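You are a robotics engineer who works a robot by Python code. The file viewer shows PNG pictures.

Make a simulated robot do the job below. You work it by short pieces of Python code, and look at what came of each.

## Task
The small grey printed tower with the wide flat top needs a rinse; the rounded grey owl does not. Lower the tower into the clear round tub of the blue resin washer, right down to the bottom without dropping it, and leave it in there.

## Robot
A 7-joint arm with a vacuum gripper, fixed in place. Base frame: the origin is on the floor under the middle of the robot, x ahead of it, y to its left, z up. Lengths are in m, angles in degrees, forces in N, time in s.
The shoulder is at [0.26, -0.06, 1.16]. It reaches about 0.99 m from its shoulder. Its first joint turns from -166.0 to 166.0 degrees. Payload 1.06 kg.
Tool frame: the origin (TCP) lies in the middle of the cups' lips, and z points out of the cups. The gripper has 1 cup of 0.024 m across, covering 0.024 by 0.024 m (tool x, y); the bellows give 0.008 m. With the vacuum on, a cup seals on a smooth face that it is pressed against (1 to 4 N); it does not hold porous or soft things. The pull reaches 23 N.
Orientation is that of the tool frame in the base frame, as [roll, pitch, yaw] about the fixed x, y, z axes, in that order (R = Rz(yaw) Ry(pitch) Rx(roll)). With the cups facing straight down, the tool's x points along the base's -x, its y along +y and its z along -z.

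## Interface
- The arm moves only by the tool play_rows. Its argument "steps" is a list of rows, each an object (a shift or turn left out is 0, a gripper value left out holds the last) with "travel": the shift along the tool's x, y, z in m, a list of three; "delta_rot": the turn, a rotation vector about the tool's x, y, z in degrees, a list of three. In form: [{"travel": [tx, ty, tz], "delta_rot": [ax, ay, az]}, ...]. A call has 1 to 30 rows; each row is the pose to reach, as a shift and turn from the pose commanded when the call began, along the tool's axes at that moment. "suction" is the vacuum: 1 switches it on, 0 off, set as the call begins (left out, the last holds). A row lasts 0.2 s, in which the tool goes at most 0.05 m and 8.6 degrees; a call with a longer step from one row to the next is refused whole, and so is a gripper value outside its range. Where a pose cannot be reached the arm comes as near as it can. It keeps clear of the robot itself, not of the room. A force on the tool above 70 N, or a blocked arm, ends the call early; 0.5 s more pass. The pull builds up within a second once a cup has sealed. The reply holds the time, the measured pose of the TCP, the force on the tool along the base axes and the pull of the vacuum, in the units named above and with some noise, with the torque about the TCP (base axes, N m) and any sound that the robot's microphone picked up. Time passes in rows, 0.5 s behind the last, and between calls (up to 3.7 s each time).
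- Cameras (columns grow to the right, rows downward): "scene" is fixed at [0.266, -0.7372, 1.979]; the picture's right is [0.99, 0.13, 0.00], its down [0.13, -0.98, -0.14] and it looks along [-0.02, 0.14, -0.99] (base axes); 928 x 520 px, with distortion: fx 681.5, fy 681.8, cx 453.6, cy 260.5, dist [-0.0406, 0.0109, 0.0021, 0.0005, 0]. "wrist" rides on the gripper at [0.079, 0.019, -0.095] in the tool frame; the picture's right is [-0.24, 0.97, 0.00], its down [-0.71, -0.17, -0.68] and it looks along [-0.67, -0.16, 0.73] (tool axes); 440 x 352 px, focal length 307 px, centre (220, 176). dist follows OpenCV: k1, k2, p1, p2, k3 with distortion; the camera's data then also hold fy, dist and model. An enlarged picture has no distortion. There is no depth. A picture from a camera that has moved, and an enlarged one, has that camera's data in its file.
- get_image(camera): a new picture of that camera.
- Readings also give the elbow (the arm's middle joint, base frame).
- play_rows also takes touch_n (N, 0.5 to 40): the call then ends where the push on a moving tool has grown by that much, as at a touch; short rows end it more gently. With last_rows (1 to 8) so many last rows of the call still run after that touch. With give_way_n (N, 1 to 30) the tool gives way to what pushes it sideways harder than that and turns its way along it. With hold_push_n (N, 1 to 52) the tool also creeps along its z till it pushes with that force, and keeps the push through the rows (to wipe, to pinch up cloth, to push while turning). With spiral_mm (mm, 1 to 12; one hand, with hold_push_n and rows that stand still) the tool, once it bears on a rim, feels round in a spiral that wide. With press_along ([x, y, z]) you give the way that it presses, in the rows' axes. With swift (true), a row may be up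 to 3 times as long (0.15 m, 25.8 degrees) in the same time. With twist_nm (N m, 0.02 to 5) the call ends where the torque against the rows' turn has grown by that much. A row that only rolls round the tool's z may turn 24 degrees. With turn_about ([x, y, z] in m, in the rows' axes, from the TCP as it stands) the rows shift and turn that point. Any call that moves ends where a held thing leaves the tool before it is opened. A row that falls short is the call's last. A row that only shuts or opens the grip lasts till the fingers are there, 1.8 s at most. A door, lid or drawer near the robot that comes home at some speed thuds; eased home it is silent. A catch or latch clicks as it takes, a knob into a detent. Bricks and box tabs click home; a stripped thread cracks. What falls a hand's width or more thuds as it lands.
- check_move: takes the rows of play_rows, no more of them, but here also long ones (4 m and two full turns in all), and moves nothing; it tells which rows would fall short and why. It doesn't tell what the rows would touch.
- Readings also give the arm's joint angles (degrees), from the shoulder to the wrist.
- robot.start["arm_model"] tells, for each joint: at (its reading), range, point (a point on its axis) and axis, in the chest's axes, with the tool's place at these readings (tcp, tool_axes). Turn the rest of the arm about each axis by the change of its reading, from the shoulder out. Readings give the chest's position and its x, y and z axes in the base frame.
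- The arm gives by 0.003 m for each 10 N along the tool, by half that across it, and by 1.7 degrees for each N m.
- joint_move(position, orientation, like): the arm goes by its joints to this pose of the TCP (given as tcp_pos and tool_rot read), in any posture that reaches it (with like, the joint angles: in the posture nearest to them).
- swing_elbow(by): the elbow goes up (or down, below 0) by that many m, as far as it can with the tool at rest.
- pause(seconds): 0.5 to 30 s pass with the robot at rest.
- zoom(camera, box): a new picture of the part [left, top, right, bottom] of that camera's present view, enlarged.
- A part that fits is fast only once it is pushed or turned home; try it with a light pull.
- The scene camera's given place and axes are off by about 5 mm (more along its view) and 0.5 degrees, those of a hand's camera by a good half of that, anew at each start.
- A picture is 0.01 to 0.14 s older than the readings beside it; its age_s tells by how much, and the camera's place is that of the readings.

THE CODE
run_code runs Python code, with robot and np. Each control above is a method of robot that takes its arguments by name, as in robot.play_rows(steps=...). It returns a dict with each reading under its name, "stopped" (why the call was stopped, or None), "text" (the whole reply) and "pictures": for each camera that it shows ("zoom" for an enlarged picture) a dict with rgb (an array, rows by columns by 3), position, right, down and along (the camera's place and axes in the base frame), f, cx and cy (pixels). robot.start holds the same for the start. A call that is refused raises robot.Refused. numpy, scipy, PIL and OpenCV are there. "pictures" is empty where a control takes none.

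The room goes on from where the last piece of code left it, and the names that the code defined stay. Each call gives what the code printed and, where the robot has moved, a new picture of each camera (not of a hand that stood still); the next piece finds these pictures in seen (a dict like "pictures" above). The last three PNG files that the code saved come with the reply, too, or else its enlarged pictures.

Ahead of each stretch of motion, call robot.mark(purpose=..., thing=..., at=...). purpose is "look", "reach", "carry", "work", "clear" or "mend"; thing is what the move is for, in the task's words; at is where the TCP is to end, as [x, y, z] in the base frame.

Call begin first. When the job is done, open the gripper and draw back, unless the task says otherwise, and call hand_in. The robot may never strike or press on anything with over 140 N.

Request:
begin()

```text
The code runs in /workdir/runs/start0.
t: 0.0
tcp_pos: [-0.1027, -0.5021, 1.2717]
tool_rot: [179.9, 0.0, 180.0]
force: [-0.1, 0.2, -0.1]
wrist_torque: [-0.02, -0.02, -0.02]
pull: 0.1
joint angles: [121.7, 23.7, -1.4, 80.5, 0.6, 75.8, -123.1]
elbow: [0.1507, -0.2313, 1.5252]
chest position: [0.2607, -0.001, 1.1607]
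chest axes: [[1.0, 0.0, -0.0005], [0.0, 1.0, 0.001], [0.0005, -0.001, 1.0]]
at 0 s; pictures: scene, wrist
```

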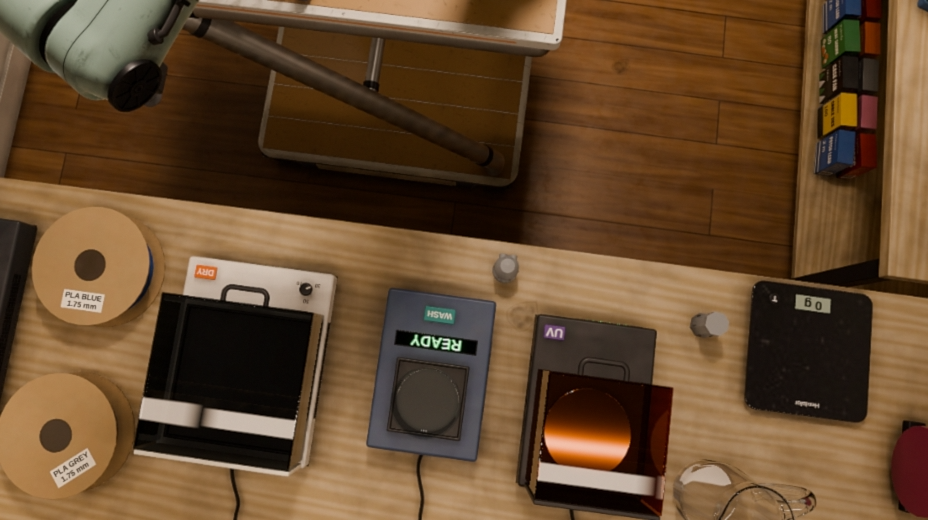

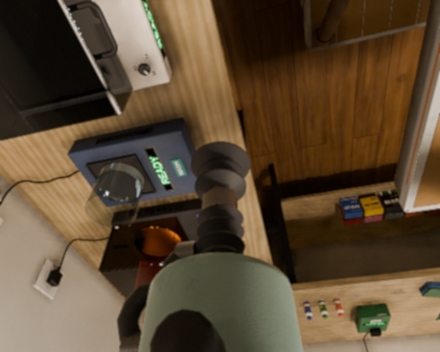

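```python
print(robot.start.keys())
print(robot.start['text'])
print(robot.start['arm_model'])
for k,v in robot.start['pictures'].items():
    print(k,{a:b for a,b in v.items() if a!='rgb'})
from PIL import Image
z1=robot.zoom(camera='scene',box=[670,290,750,360])
z2=robot.zoom(camera='scene',box=[466,235,546,305])
z3=robot.zoom(camera='scene',box=[350,280,510,470])
for i,z in enumerate([z1,z2,z3]):
    p=z['pictures']['zoom']
    print({a:b for a,b in p.items() if a!='rgb'},p['rgb'].shape)
    Image.fromarray(p['rgb']).save(f'z{i}.png')
```

```text
dict_keys(['stopped', 'text', 't', 'tcp_pos', 'tool_rot', 'force', 'wrist_torque', 'pull', 'joint angles', 'elbow', 'chest position', 'chest axes', 'pictures', 'arm_model'])
t: 0.0
tcp_pos: [-0.1027, -0.5021, 1.2717]
tool_rot: [179.9, 0.0, 180.0]
force: [-0.1, 0.2, -0.1]
wrist_torque: [-0.02, -0.02, -0.02]
pull: 0.1
joint angles: [121.7, 23.7, -1.4, 80.5, 0.6, 75.8, -123.1]
elbow: [0.1507, -0.2313, 1.5252]
chest position: [0.2607, -0.001, 1.1607]
chest axes: [[1.0, 0.0, -0.0005], [0.0, 1.0, 0.001], [0.0005, -0.001, 1.0]]
{'at': [121.72, 23.7, -1.37, 80.47, 0.57, 75.83, -123.1], 'range': [[-164.0, 164.0], [-84.0, 118.0], [-147.0, 147.0], [2.0, 147.0], [-164.0, 164.0], [-115.0, 115.0], [-172.0, 172.0]], 'point': [[-0.0005, -0.059, -0.1495], [-0.0005, -0.0588, 0.0005], [-0.0268, -0.1011, 0.1141], [-0.1079, -0.2301, 0.3633], [-0.175, -0.3337, 0.373], [-0.3641, -0.499, 0.312], [-0.364, -0.4991, 0.242]], 'axis': [[0.0005, -0.001, -1.0], [0.8507, -0.5257, 0.0009], [-0.2118, -0.341, 0.9159], [0.8389, -0.5442, -0.0087], [-0.5295, -0.8124, -0.2442], [0.8376, -0.5463, 0.001], [0.0005, -0.0011, -1.0]], 'slides': [False, False, False, False, False, False, False], 'tcp': [-0.364, -0.4992, 0.114], 'tool_axes': [[-1.0, 0.0003, -0.0005], [0.0003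, 1.0, -0.0011], [0.0005, -0.0011, -1.0]]}
scene {'position': array([ 0.266 , -0.7372,  1.979 ]), 'right': array([0.9911, 0.1334, 0.    ]), 'down': array([ 0.1321, -0.9817, -0.1371]), 'along': array([-0.0183,  0.1359, -0.9906]), 'f': 681.5, 'cx': 453.6, 'cy': 260.5, 'fy': 681.8, 'dist': array([-0.0406,  0.0109,  0.0021,  0.0005,  0.    ]), 'model': 'radial', 'age_s': 0.043}
wrist {'position': array([-0.1819, -0.4821,  1.3669]), 'right': array([2.372e-01, 9.715e-01, 4.000e-04]), 'down': array([ 0.7077, -0.1731,  0.685 ]), 'along': array([ 0.6655, -0.1622, -0.7285]), 'f': 307.2, 'cx': 220.0, 'cy': 176.0, 'age_s': 0.025}
{'position': array([ 0.266 , -0.7372,  1.979 ]), 'right': array([0.9911, 0.1334, 0.    ]), 'down': array([ 0.1321, -0.9817, -0.1371]), 'along': array([-0.0183,  0.1359, -0.9906]), 'f': 5012.2, 'cx': -1432.3, 'cy': -216.3, 'age_s': 0.043} (518, 928, 3)
{'position': array([ 0.266 , -0.7372,  1.979 ]), 'right': array([0.9911, 0.1334, 0.    ]), 'down': array([ 0.1321, -0.9817, -0.1371]), 'along': array([-0.0183,  0.1359, -0.9906]), 'f': 5048.4, 'cx': 75.6, 'cy': 188.9, 'age_s': 0.043} (518, 928, 3)
{'position': array([ 0.266 , -0.7372,  1.979 ]), 'right': array([0.9911, 0.1334, 0.    ]), 'down': array([ 0.1321, -0.9817, -0.1371]), 'along': array([-0.0183,  0.1359, -0.9906]), 'f': 1853.8, 'cx': 528.5, 'cy': -53.0, 'age_s': 0.043} (518, 928, 3)
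at 0 s; pictures: z0.png, z1.png, z2.png
```

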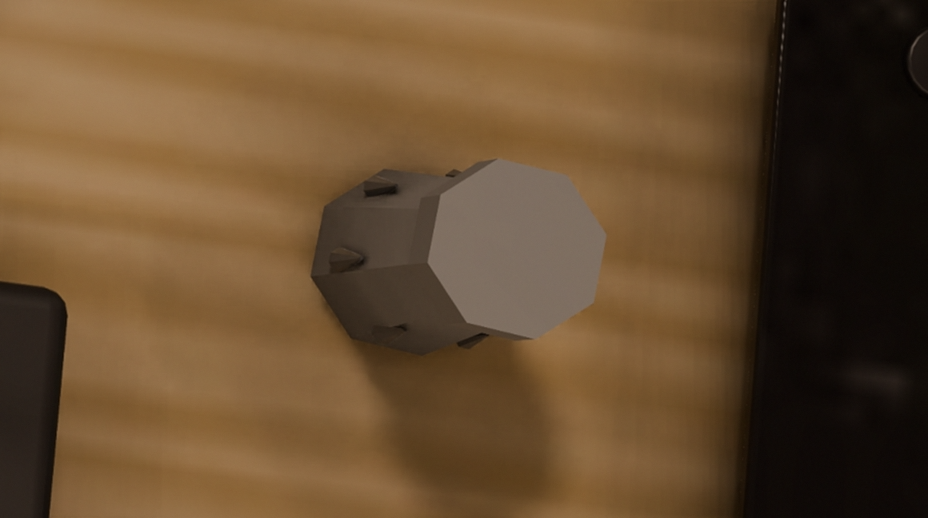

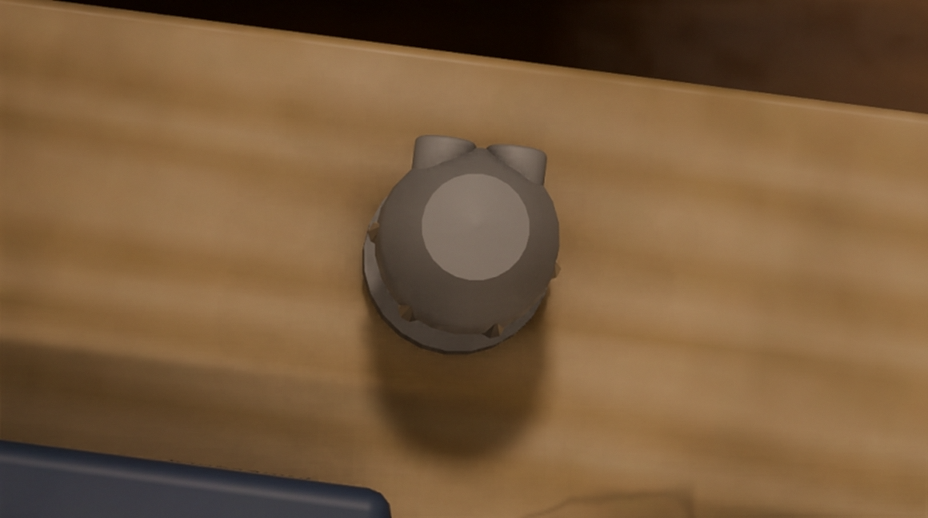

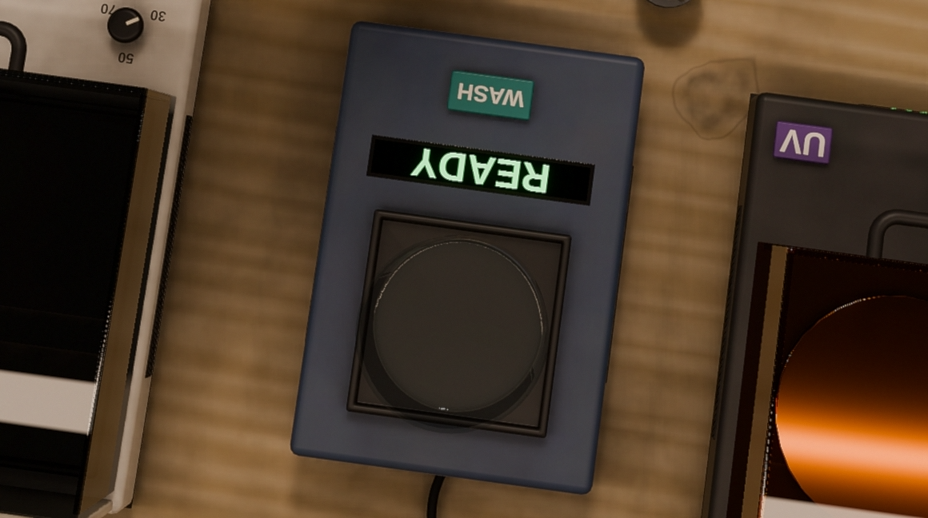

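```python
zt=z1['pictures']['zoom']; zw=z3['pictures']['zoom']
a=robot.zoom(camera='wrist',box=[60,110,210,240])['pictures']['zoom']
b=robot.zoom(camera='wrist',box=[75,150,160,235])['pictures']['zoom']
c=robot.zoom(camera='scene',box=[380,352,476,448])['pictures']['zoom']
for i,p in enumerate([a,b,c]):
    print({a_:b_ for a_,b_ in p.items() if a_!='rgb'},p['rgb'].shape)
    Image.fromarray(p['rgb']).save(f'y{i}.png')
```

```text
{'position': array([-0.1819, -0.4821,  1.3669]), 'right': array([2.372e-01, 9.715e-01, 4.000e-04]), 'down': array([ 0.7077, -0.1731,  0.685 ]), 'along': array([ 0.6655, -0.1622, -0.7285]), 'f': 831.7, 'cx': 450.2, 'cy': 178.7, 'age_s': 0.025} (352, 440, 3)
{'position': array([-0.1819, -0.4821,  1.3669]), 'right': array([2.372e-01, 9.715e-01, 4.000e-04]), 'down': array([ 0.7077, -0.1731,  0.685 ]), 'along': array([ 0.6655, -0.1622, -0.7285]), 'f': 1272.1, 'cx': 644.5, 'cy': 107.7, 'age_s': 0.025} (352, 440, 3)
{'position': array([ 0.266 , -0.7372,  1.979 ]), 'right': array([0.9911, 0.1334, 0.    ]), 'down': array([ 0.1321, -0.9817, -0.1371]), 'along': array([-0.0183,  0.1359, -0.9906]), 'f': 3667.1, 'cx': 602.3, 'cy': -492.2, 'age_s': 0.043} (518, 928, 3)
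at 0 s; pictures: y0.png, y1.png, y2.png
```

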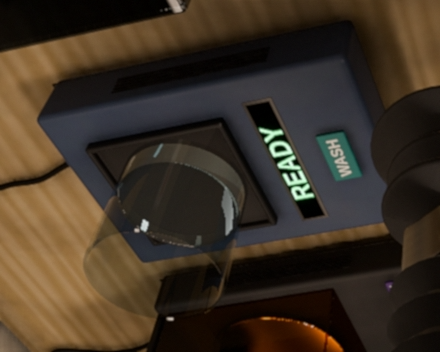

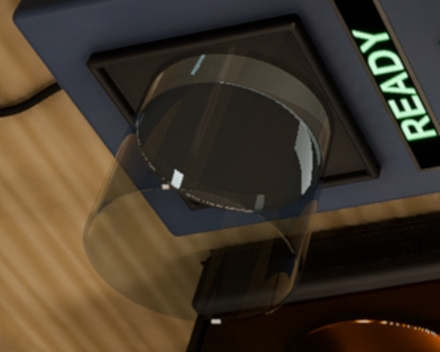

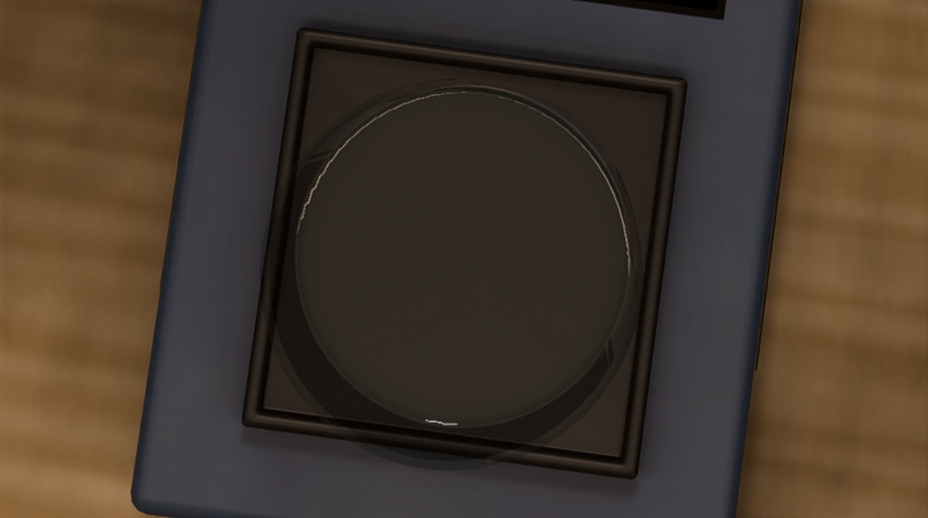

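```python
import cv2
def ray(p,u,v):
    if 'dist' in p and p.get('dist') is not None:
        K=np.array([[p['f'],0,p['cx']],[0,p['fy'],p['cy']],[0,0,1]])
        x,y=cv2.undistortPoints(np.array([[[u,v]]],float),K,np.array(p['dist']))[0,0]
    else:
        x=(u-p['cx'])/p['f'];y=(v-p['cy'])/p['f']
    d=x*np.array(p['right'])+y*np.array(p['down'])+np.array(p['along'])
    return np.array(p['position']),d/np.linalg.norm(d)
def tri(*rs):
    A=np.zeros((3,3));B=np.zeros(3)
    for o,d in rs:
        M=np.eye(3)-np.outer(d,d);A+=M;B+=M@o
    X=np.linalg.solve(A,B)
    return X.round(4),[round(float(np.linalg.norm(np.cross(X-o,d))),4) for o,d in rs]
def atz(p,u,v,z):
    o,d=ray(p,u,v);return o+d*(z-o[2])/d[2]
def proj(p,X):
    X=np.atleast_2d(X)-np.array(p['position'])
    Z=X@np.array(p['along']);x=X@np.array(p['right'])/Z;y=X@np.array(p['down'])/Z
    if p.get('dist') is not None:
        k1,k2,p1,p2,k3=p['dist'];r=x*x+y*y;s=1+k1*r+k2*r*r
        x,y=x*s+2*p1*x*y+p2*(r+2*x*x),y*s+p1*(r+2*y*y)+2*p2*x*y
    return np.c_[x*p['f']+p['cx'],y*p.get('fy',p['f'])+p['cy']]
for s,w in [((298,28),(297,14)),((688,78),(381,177)),((242,425),(87,59)),((637,479),(192,210))]:
    print('frame',tri(ray(c,*s),ray(b,*w)))
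for s,w in [((372,135),(245,103)),((368,175),(245,103)),((372,135),(269,98)),((595,165),(326,215)),((590,205),(303,219)),((292,453),(39,120)),((592,492),(142,263)),((490,95),(339,157))]:
    print('washer',tri(ray(zw,*s),ray(a,*w)))
S0=robot.start['pictures']['scene'];W0=robot.start['pictures']['wrist']
Image.fromarray(W0['rgb']).resize((1320,1056),Image.LANCZOS).save('w0.png')
def enh(p,g=0.55,s=1):
    im=(255*(p['rgb']/255.)**g).astype(np.uint8)
    im=Image.fromarray(im); return im.resize((im.width*s,im.height*s),Image.LANCZOS)
enh(b,0.6,3).save('b.png');enh(c,0.5,1).save('c.png')
```

```text
frame (array([ 0.1755, -0.7529,  0.859 ]), [0.0004, 0.0004])
frame (array([ 0.2938, -0.7525,  0.865 ]), [0.0004, 0.0004])
frame (array([ 0.1758, -0.8711,  0.8617]), [0.0001, 0.0001])
frame (array([ 0.2941, -0.8708,  0.8646]), [0.0004, 0.0004])
washer (array([ 0.1633, -0.7169,  0.8705]), [0.0089, 0.0089])
washer (array([ 0.1685, -0.7325,  0.8555]), [0.0008, 0.0008])
washer (array([ 0.1669, -0.7098,  0.8587]), [0.0006, 0.0006])
washer (array([ 0.3018, -0.7106,  0.8566]), [0.0017, 0.0017])
washer (array([ 0.3024, -0.7336,  0.8553]), [0.0006, 0.0006])
washer (array([ 0.1474, -0.8999,  0.8526]), [0.0008, 0.0008])
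washer (array([ 0.3244, -0.9004,  0.8539]), [0.0019, 0.0019])
washer (array([ 0.2343, -0.6764,  0.8622]), [0.0002, 0.0002])
at 0 s; pictures: w0.png, b.png, c.png
```

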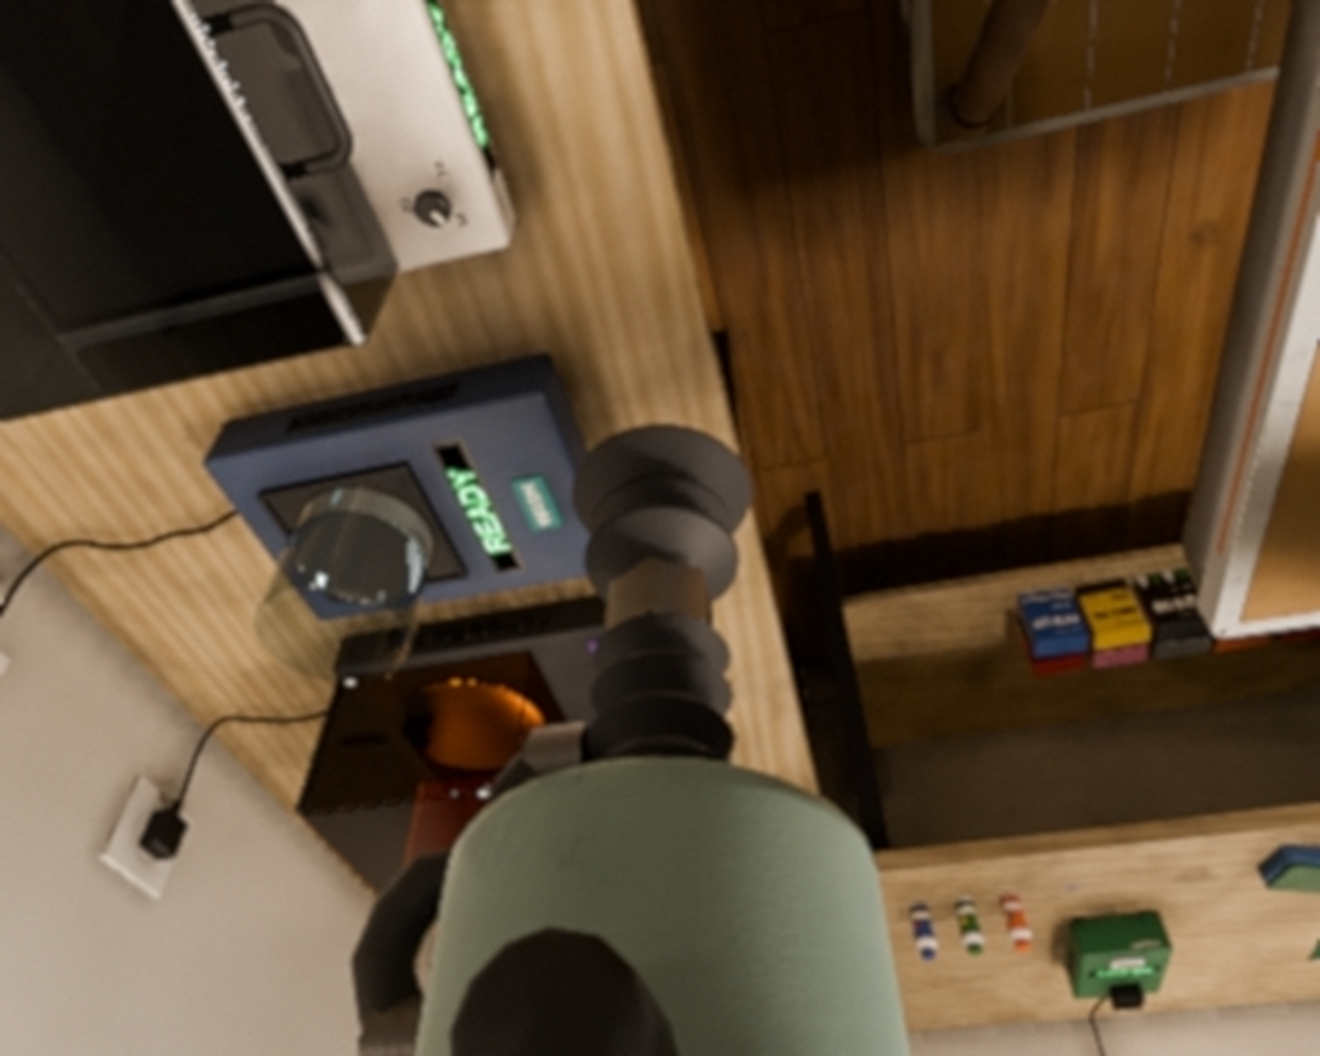

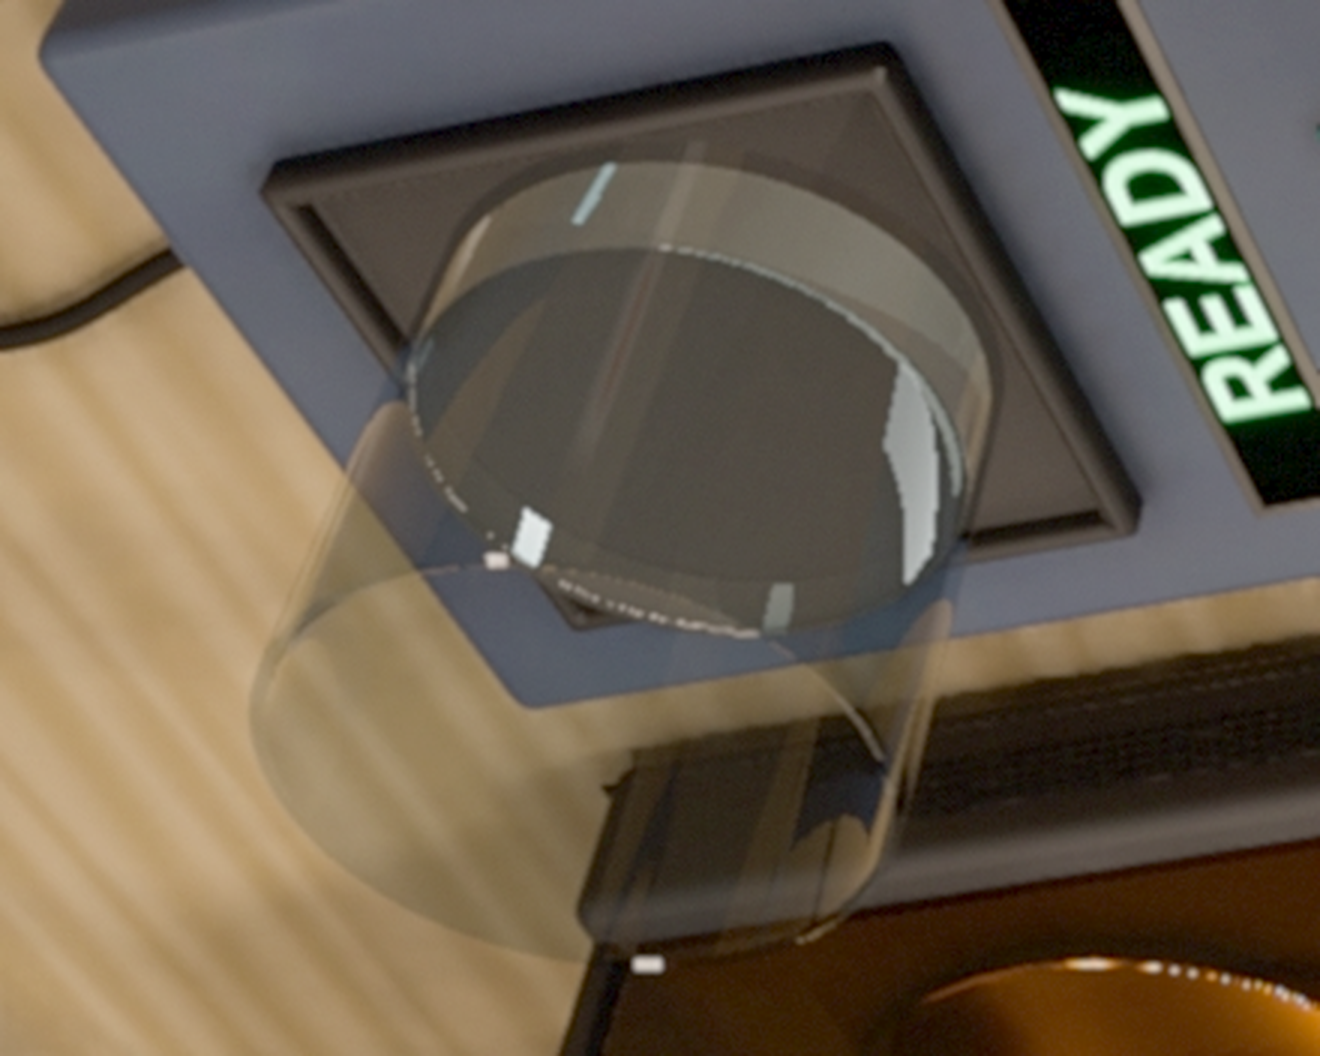

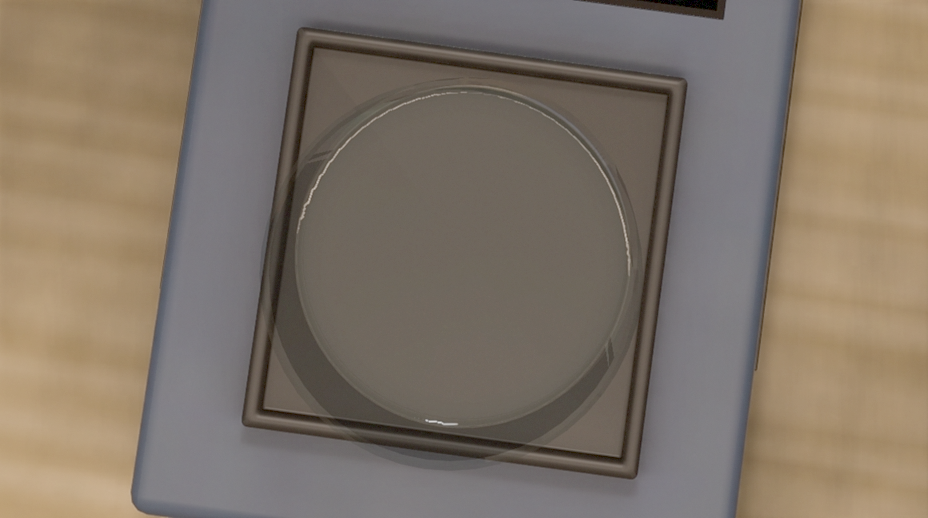

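```python
from scipy.optimize import least_squares
def fitcirc(obs,x0):
    def f(q):
        r=[]
        for p,pts in obs:
            for u,v in pts:
                X=atz(p,u,v,q[2]); r.append(np.hypot(X[0]-q[0],X[1]-q[1])-q[3])
        return r
    s=least_squares(f,x0);return s.x.round(4),np.abs(s.fun).max().round(4)
rimw=np.array([(250,720),(290,815),(400,905),(560,960),(700,963),(810,935),(880,865),(880,755),(780,645),(500,562),(330,605)])/3
rims=[(262,280),(290,380),(350,440),(440,469),(520,457),(590,405),(638,310),(290,180)]
print('rim',fitcirc([(b,rimw),(c,rims)],[.235,-.81,.96,.05]))
lw=np.array([(410,385),(460,505),(600,602),(750,635),(900,598),(965,490),(880,335),(670,247),(500,275)])/3
ls=[(297,250),(320,175),(390,107),(465,92),(560,125),(615,195),(630,260),(590,368),(445,424),(335,363)]
print('liq',fitcirc([(b,lw),(c,ls)],[.235,-.81,.9,.05]))
# table: washer lower corner
for (u,v) in [(225/3,424/3),(549/3,353/3)]:
    o,d=ray(W0,u,v); print(o+d*(0.147-o[0])/d[0])
top=np.array([(497,159),(569,175),(606,235),(594,302),(534,339),(466,323),(428,262),(441,195)])
for z in [.80,.83,.85,.86,.87,.88,.9]:
    P=np.array([atz(zt,*t,z) for t in top]);C=P.mean(0);print(z,C.round(4),np.linalg.norm(P-C,axis=1).mean().round(4))
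bot=[(384,169),(324,207),(311,276),(350,338),(421,354)]
P=np.array([atz(zt,*t,.81) for t in bot]);print(P, (P[0]+P[4])/2, np.linalg.norm(P[0]-P[4])/2)
u=robot.zoom(camera='scene',box=[500,290,760,520])['pictures']['zoom']
u2=robot.zoom(camera='wrist',box=[90,180,220,310])['pictures']['zoom']
enh(u,.6).save('u.png');enh(u2,.5,2).save('u2.png')
```

```text
rim (array([ 0.2345, -0.8126,  0.9617,  0.0511]), np.float64(0.0007))
liq (array([ 0.2351, -0.8121,  0.8856,  0.0483]), np.float64(0.001))
[ 0.147      -0.89955835  0.80725903]
[ 0.147      -0.64332133  0.80496265]
0.8 [ 0.7118 -0.6236  0.8   ] 0.0214
0.83 [ 0.7005 -0.6264  0.83  ] 0.0208
0.85 [ 0.6929 -0.6284  0.85  ] 0.0205
0.86 [ 0.6891 -0.6293  0.86  ] 0.0203
0.87 [ 0.6853 -0.6303  0.87  ] 0.0201
0.88 [ 0.6816 -0.6313  0.88  ] 0.0199
0.9 [ 0.674  -0.6332  0.9   ] 0.0196
[[ 0.67585852 -0.61018641  0.81      ]
 [ 0.6627625  -0.62086254  0.81      ]
 [ 0.66114111 -0.63721851  0.81      ]
 [ 0.6713375  -0.65029501  0.81      ]
 [ 0.68796201 -0.65177823  0.81      ]] [ 0.68191027 -0.63098232  0.81      ] 0.021658565021259235
at 0 s; pictures: u.png, u2.png
```

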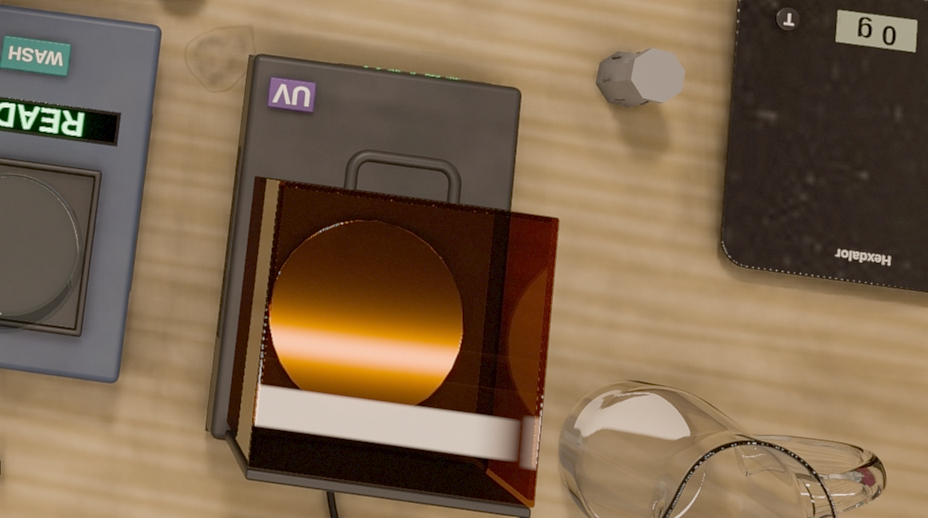

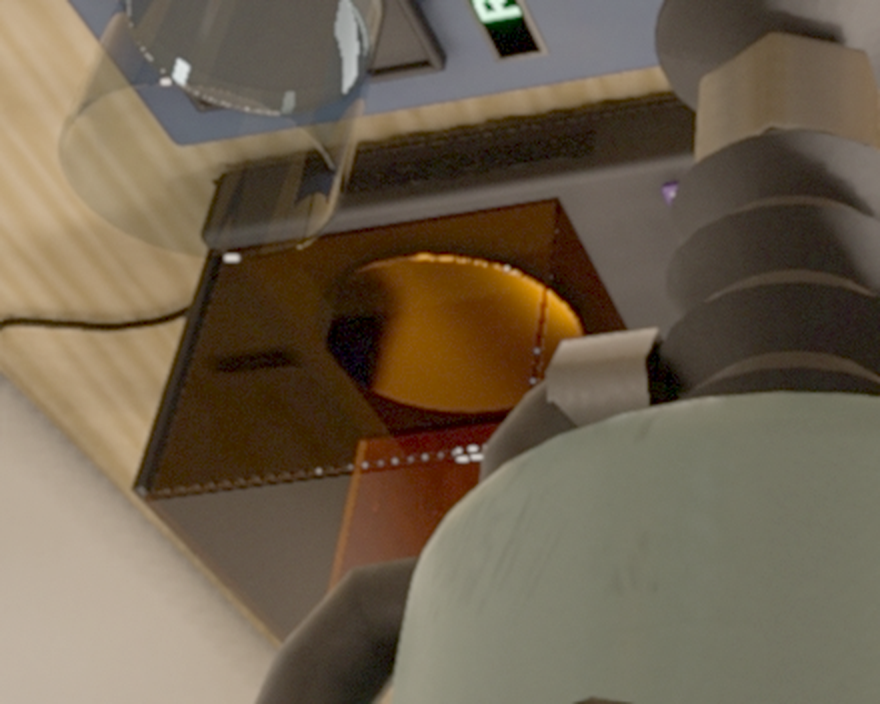

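```python
print(tri(ray(u,247,476),ray(u2,137/2,490/2)))
for uv in [(277,180),(558,218),(535,505),(247,476)]: print(atz(u,*uv,1.06).round(3))
for uv in [(255,177),(490,210),(520,90),(252,55)]: print(atz(u,*uv,.87).round(3))
from scipy.spatial.transform import Rotation as Ro
AM=robot.start['arm_model'];CP=np.array(robot.start['chest position']);CA=np.array(robot.start['chest axes'])
def fk(q):
    T=np.eye(4);pts=[]
    for i in range(7):
        p=np.array(AM['point'][i]);ax=np.array(AM['axis'][i]);ax=ax/np.linalg.norm(ax)
        pts.append(CP+CA.T@(T[:3,:3]@p+T[:3,3]))
        R=Ro.from_rotvec(ax*np.radians(q[i]-AM['at'][i])).as_matrix()
        M=np.eye(4);M[:3,:3]=R;M[:3,3]=p-R@p;T=T@M
    return CP+CA.T@(T[:3,:3]@np.array(AM['tcp'])+T[:3,3]),CA.T@T[:3,:3]@np.array(AM['tool_axes']).T,pts
print(fk(robot.start['joint angles']))
def Rm(rpy): return Ro.from_euler('xyz',rpy,degrees=True)
cur_p=np.array(robot.start['tcp_pos']);cur_R=Rm(robot.start['tool_rot'])
def mkrows(poses):
    return [{'travel':cur_R.inv().apply(np.array(p)-cur_p).tolist(),'delta_rot':(cur_R.inv()*R).as_rotvec(degrees=True).tolist()} for p,R in poses]
for yaw in [180,225,270]:
    R=Rm([180,0,yaw])
    r=robot.check_move(steps=mkrows([([.35,-.55,1.17],Rm([180,0,(180+yaw)/2])),([.683,-.631,.96],R),([.683,-.631,.876],R),([.66,-.6,1.08],R),([.28,-.6,1.08],R),([.235,-.812,1.08],R),([.235,-.812,.93],R)]))
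    print(yaw,r['text'])
```

```text
(array([ 0.4064, -0.9274,  0.9811]), [0.0001, 0.0001])
[ 0.393 -0.741  1.06 ]
[ 0.561 -0.741  1.06 ]
[ 0.563 -0.906  1.06 ]
[ 0.395 -0.912  1.06 ]
[ 0.403 -0.742  0.87 ]
[ 0.573 -0.743  0.87 ]
[ 0.587 -0.654  0.87 ]
[ 0.391 -0.655  0.87 ]
(array([-0.10317811, -0.50030264,  1.27417345]), array([[-1.00000011e+00,  5.63358756e-04,  2.44968228e-04],
       [ 5.64343575e-04,  1.00000096e+00, -2.66033260e-04],
       [-2.44788184e-04, -2.66045111e-04, -1.00000129e+00]]), [array([ 0.26012525, -0.0598505 ,  1.01114125]), array([ 0.26020023, -0.05980047,  1.16114145]), array([ 0.23397184, -0.10222323,  1.2747123 ]), array([ 0.15302419, -0.23148944,  1.52382405]), array([ 0.08591399, -0.33509532,  1.53338992]), array([-0.10322762, -0.50026777,  1.47217369]), array([-0.10314547, -0.50030941,  1.40217357])])
180 every row is in reach
225 every row is in reach
270 every row is in reach
at 0 s; pictures: scene, wrist
```

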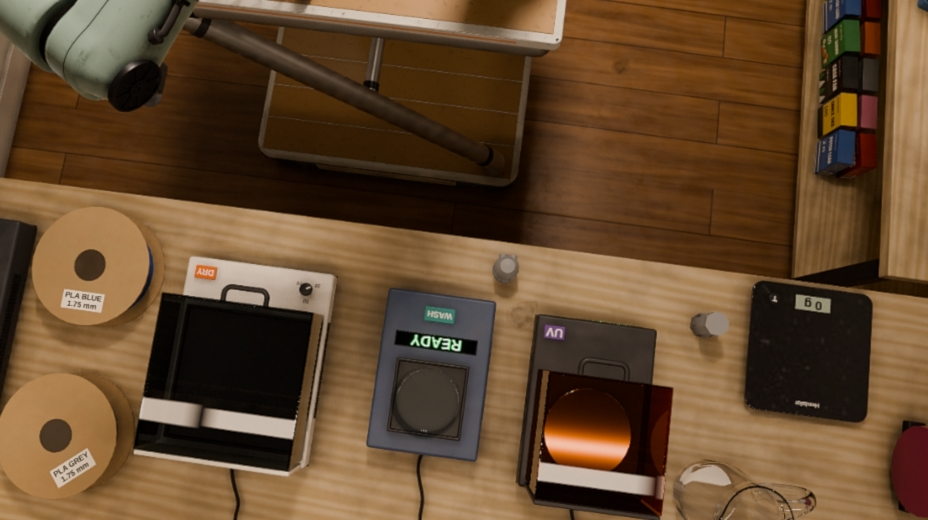

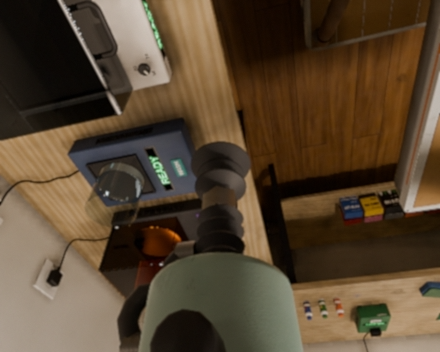

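```python
from math import comb
RD=Rm([180,0,180])
def bez(ctrl,n=400):
    ctrl=np.array(ctrl,float);k=len(ctrl)-1;t=np.linspace(0,1,n)[:,None]
    return sum(comb(k,i)*t**i*(1-t)**(k-i)*ctrl[i] for i in range(k+1))
def timed(P,vmax=0.045,ramp=4):
    s=np.r_[0,np.cumsum(np.linalg.norm(np.diff(P,axis=0),axis=1))];L=s[-1]
    for n in range(2,200):
        w=np.array([min(1,(i+.6)/ramp,(n-i-.4)/ramp) for i in range(n)])
        if L/w.sum()<=vmax:break
    f=np.cumsum(w)/w.sum()
    return np.c_[[np.interp(f*L,s,P[:,k]) for k in range(3)]].T,f
def upd(r):
    global cur_p,cur_R,last
    last=r;cur_p=np.array(r['tcp_pos']);cur_R=Rm(r['tool_rot']);print(r['text']);return r
def path_rows(P,vmax=.045,ramp=4,R=None):
    pts,f=timed(P,vmax,ramp)
    dv=(cur_R.inv()*(R if R is not None else cur_R)).as_rotvec()
    return mkrows([(p,cur_R*Ro.from_rotvec(dv*k)) for p,k in zip(pts,f)])
H=np.array([.683,-.631,.94])
rows=path_rows(bez([cur_p,[.25,-.56,1.2],[.683,-.631,1.12],H]),R=RD)
print(len(rows),robot.check_move(steps=rows)['text'])
robot.mark(purpose='reach',thing='small grey printed tower',at=[.683,-.631,.876])
upd(robot.play_rows(steps=rows,suction=0));
```

```text
24 every row is in reach
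t: 5.9
tcp_pos: [0.6807, -0.627, 0.9414]
tool_rot: [179.9, -0.1, 180.0]
force: [0.0, -0.6, -0.5]
wrist_torque: [-0.02, -0.01, -0.01]
pull: 0.1
joint angles: [54.6, 60.6, 12.5, 67.3, -13.6, 53.5, -40.1]
elbow: [0.4872, -0.3655, 1.3279]
joints allow a turn about the tool's z of: [240.0, -160.0]
chest position: [0.2616, -0.0024, 1.1591]
chest axes: [[1.0, 0.0, -0.0011], [0.0, 1.0, 0.0013], [0.0011, -0.0013, 1.0]]
at 6 s; pictures: scene, wrist
```

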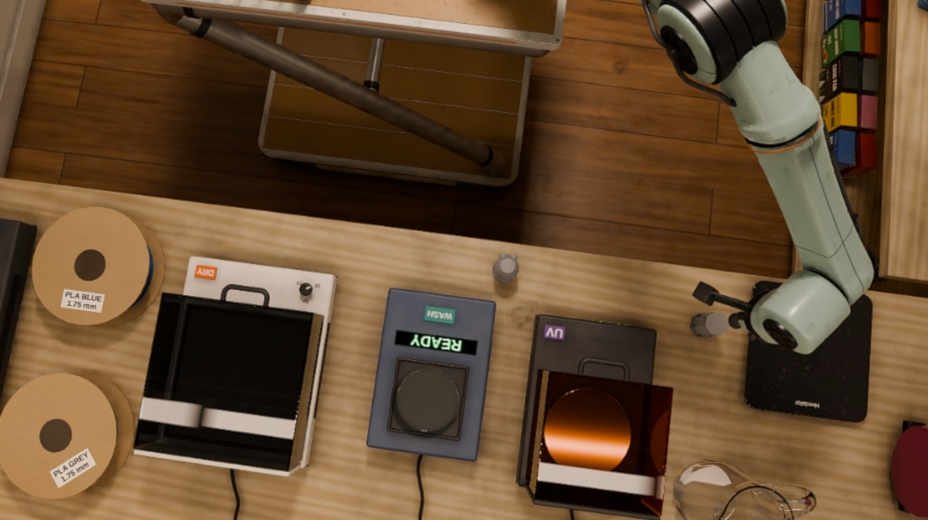

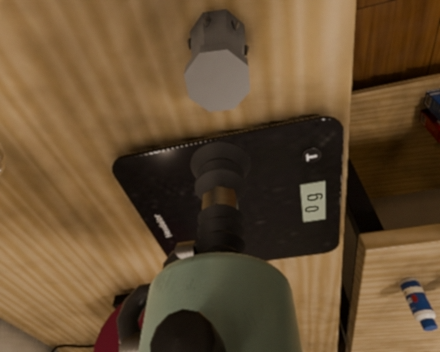

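```python
W1=seen['wrist'];S1=seen['scene']
r=robot.zoom(camera='wrist',box=[150,0,290,120]);tw=r['pictures']['zoom'];print(r['text'])
ts=robot.zoom(camera='scene',box=[680,290,770,350])['pictures']['zoom']
cw=robot.zoom(camera='wrist',box=[170,125,270,205])['pictures']['zoom']
print({a_:b_ for a_,b_ in tw.items() if a_!='rgb'})
enh(tw,.7,2).save('tw.png');enh(ts,.6).save('ts.png');enh(cw,.5,2).save('cw.png')
```

```text
2.93 times; it has an f, cx and cy of its own
{'position': array([ 0.6021, -0.6085,  1.0364]), 'right': array([0.2349, 0.972 , 0.0016]), 'down': array([ 0.7095, -0.1726,  0.6833]), 'along': array([ 0.6645, -0.1593, -0.7302]), 'f': 901.0, 'cx': 220.0, 'cy': 516.3, 'age_s': 0.047}
at 6 s; pictures: tw.png, ts.png, cw.png
```

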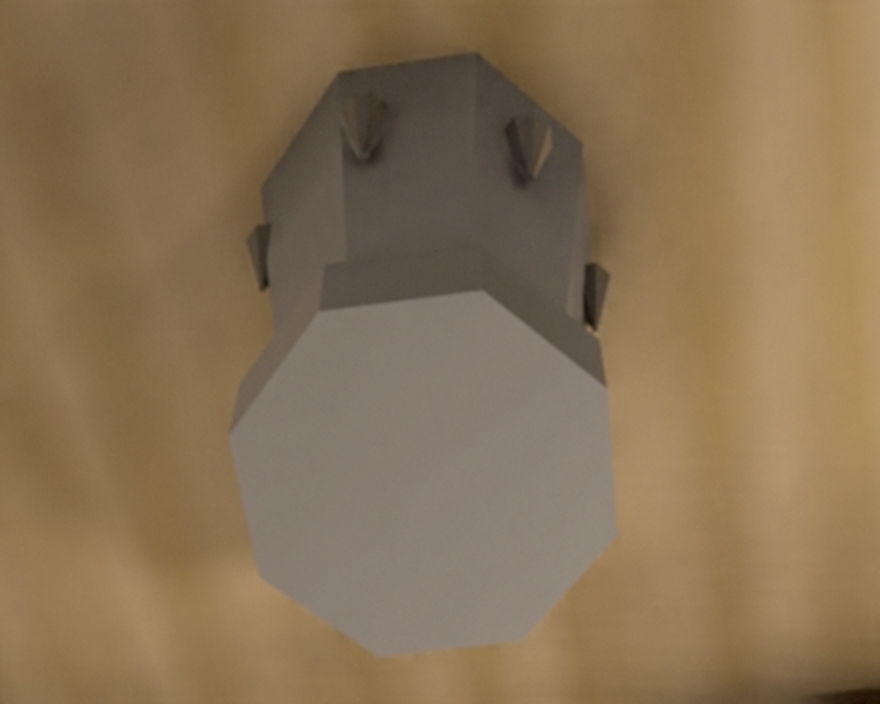

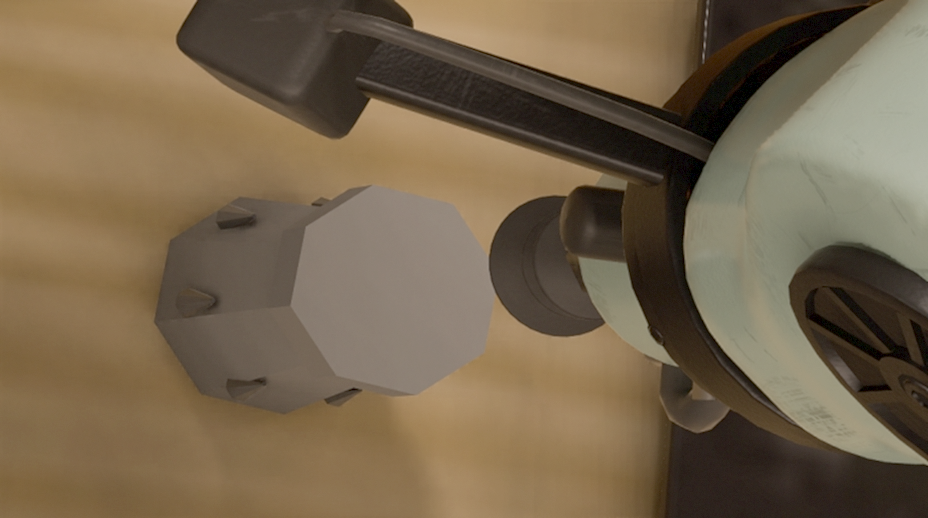

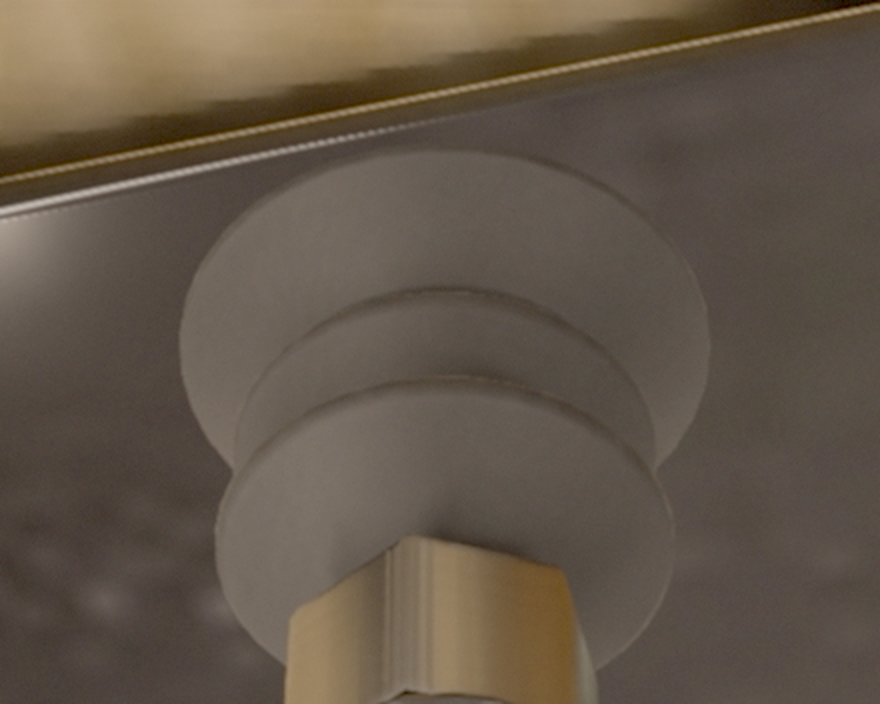

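```python
topw=np.array([(321,311),(483,290),(606,387),(617,536),(524,640),(381,657),(260,575),(229,434)])/2
for z in [.86,.865,.87,.875,.88,.885]:
    P=np.array([atz(tw,*t,z) for t in topw]);C=P.mean(0)
    Q=np.array([atz(zt,*t,z) for t in top]);D=Q.mean(0)
    print(z,C.round(4),np.linalg.norm(P-C,axis=1).mean().round(5),D.round(4),np.linalg.norm(Q-D,axis=1).mean().round(5))
def circ_at(p,pts,z):
    P=np.array([atz(p,*t,z) for t in pts])[:,:2]
    s=least_squares(lambda q:np.linalg.norm(P-q[:2],axis=1)-q[2],[*P.mean(0),.01]);return s.x.round(4)
print('tcp',cur_p)
print('cup wrist',circ_at(cw,np.array([(180,345),(210,440),(230,232),(330,168),(440,149),(560,168),(660,235),(710,345),(680,440)])/2,cur_p[2]))
print('cup scene',circ_at(ts,[(489,265),(508,217),(555,195),(510,316),(560,337),(595,329)],cur_p[2]))
botw=np.array([(262,187),(338,72),(478,53),(583,146)])/2
for z in [.80,.805,.81,.815]: print(z,circ_at(tw,botw,z),circ_at(zt,bot,z))
```

```text
0.86 [ 0.6863 -0.6299  0.86  ] 0.02099 [ 0.6891 -0.6293  0.86  ] 0.02029
0.865 [ 0.684  -0.6293  0.865 ] 0.0204 [ 0.6872 -0.6298  0.865 ] 0.0202
0.87 [ 0.6816 -0.6287  0.87  ] 0.0198 [ 0.6853 -0.6303  0.87  ] 0.02011
0.875 [ 0.6792 -0.6281  0.875 ] 0.01921 [ 0.6834 -0.6308  0.875 ] 0.02002
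0.88 [ 0.6768 -0.6274  0.88  ] 0.01861 [ 0.6816 -0.6313  0.88  ] 0.01992
0.885 [ 0.6744 -0.6268  0.885 ] 0.01802 [ 0.6797 -0.6317  0.885 ] 0.01983
tcp [ 0.6807 -0.627   0.9414]
cup wrist [ 0.6832 -0.6277  0.0123]
cup scene [ 0.6869 -0.6292  0.0125]
0.8 [ 0.6818 -0.6288  0.0216] [ 0.6854 -0.6302  0.0219]
0.805 [ 0.6801 -0.6283  0.0211] [ 0.6836 -0.6306  0.0218]
0.81 [ 0.6784 -0.6279  0.0207] [ 0.6818 -0.6311  0.0217]
0.815 [ 0.6767 -0.6275  0.0202] [ 0.68   -0.6315  0.0216]
at 6 s; pictures: none, as the robot has not moved
```

```python
G=np.array([.6818,-.6284,.868])
robot.mark(purpose='reach',thing='small grey printed tower',at=G.tolist())
upd(robot.play_rows(steps=path_rows(bez([cur_p,G+[0,0,.013]]),vmax=.02,ramp=2)))
rows=mkrows([([G[0],G[1],z],cur_R) for z in np.arange(cur_p[2]-.0025,.853,-.0025)])
upd(robot.play_rows(steps=rows,suction=1,touch_n=2.5));
```

```text
t: 7.1
tcp_pos: [0.6817, -0.6314, 0.8825]
tool_rot: [179.9, -0.1, 180.0]
force: [0.6, -0.1, 0.3]
wrist_torque: [0.0, 0.01, 0.04]
pull: 0.0
joint angles: [54.2, 66.6, 12.0, 64.8, -14.4, 50.1, -40.0]
elbow: [0.4973, -0.3764, 1.291]
joints allow a turn about the tool's z of: [240.0, -160.0]
chest position: [0.2616, -0.0025, 1.1591]
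chest axes: [[1.0, 0.0, -0.0012], [0.0, 1.0, 0.0014], [0.0012, -0.0014, 1.0]]
t: 9.8
tcp_pos: [0.6831, -0.6306, 0.8557]
tool_rot: [179.8, -0.3, 180.0]
force: [0.1, -0.2, -0.1]
wrist_torque: [0.0, 0.01, 0.02]
pull: 0.0
joint angles: [53.8, 69.1, 11.6, 64.2, -14.6, 48.2, -39.7]
elbow: [0.5011, -0.3788, 1.2692]
joints allow a turn about the tool's z of: [240.0, -160.0]
chest position: [0.2616, -0.0025, 1.1591]
chest axes: [[1.0, 0.0, -0.0011], [0.0, 1.0, 0.0014], [0.0011, -0.0014, 1.0]]
at 10 s; pictures: scene, wrist
```

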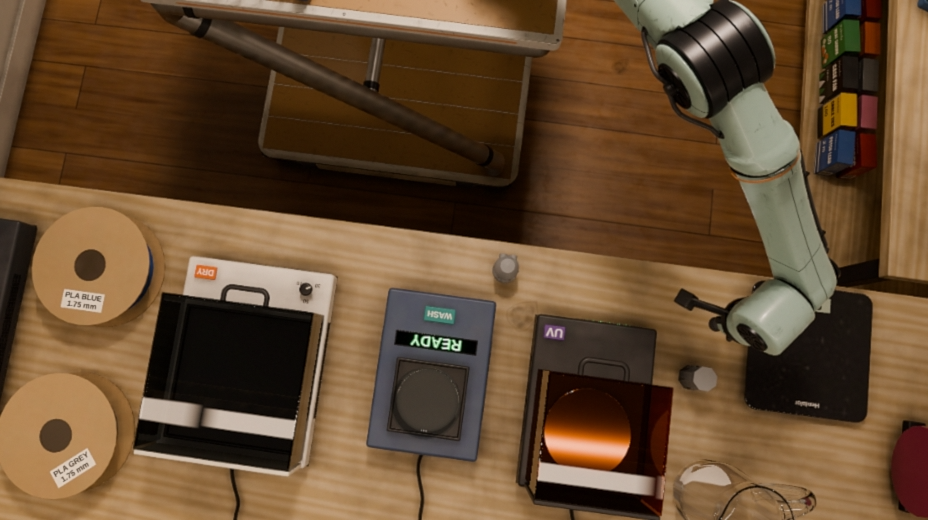

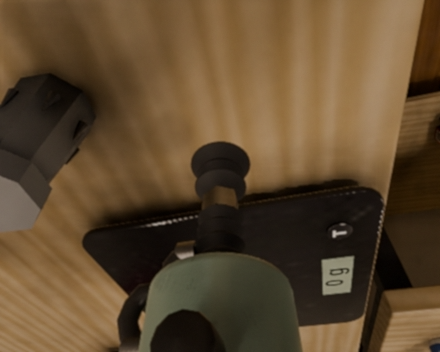

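```python
W2=seen['wrist'];S2=seen['scene']
t2=robot.zoom(camera='scene',box=[658,342,738,412])['pictures']['zoom']
w2=robot.zoom(camera='wrist',box=[0,60,160,245])['pictures']['zoom']
o2=robot.zoom(camera='scene',box=[600,270,860,520])['pictures']['zoom']
enh(t2,.7).save('t2.png');enh(w2,.6,2).save('w2.png');enh(o2,.7).save('o2.png')
```

```text
at 10 s; pictures: t2.png, w2.png, o2.png
```

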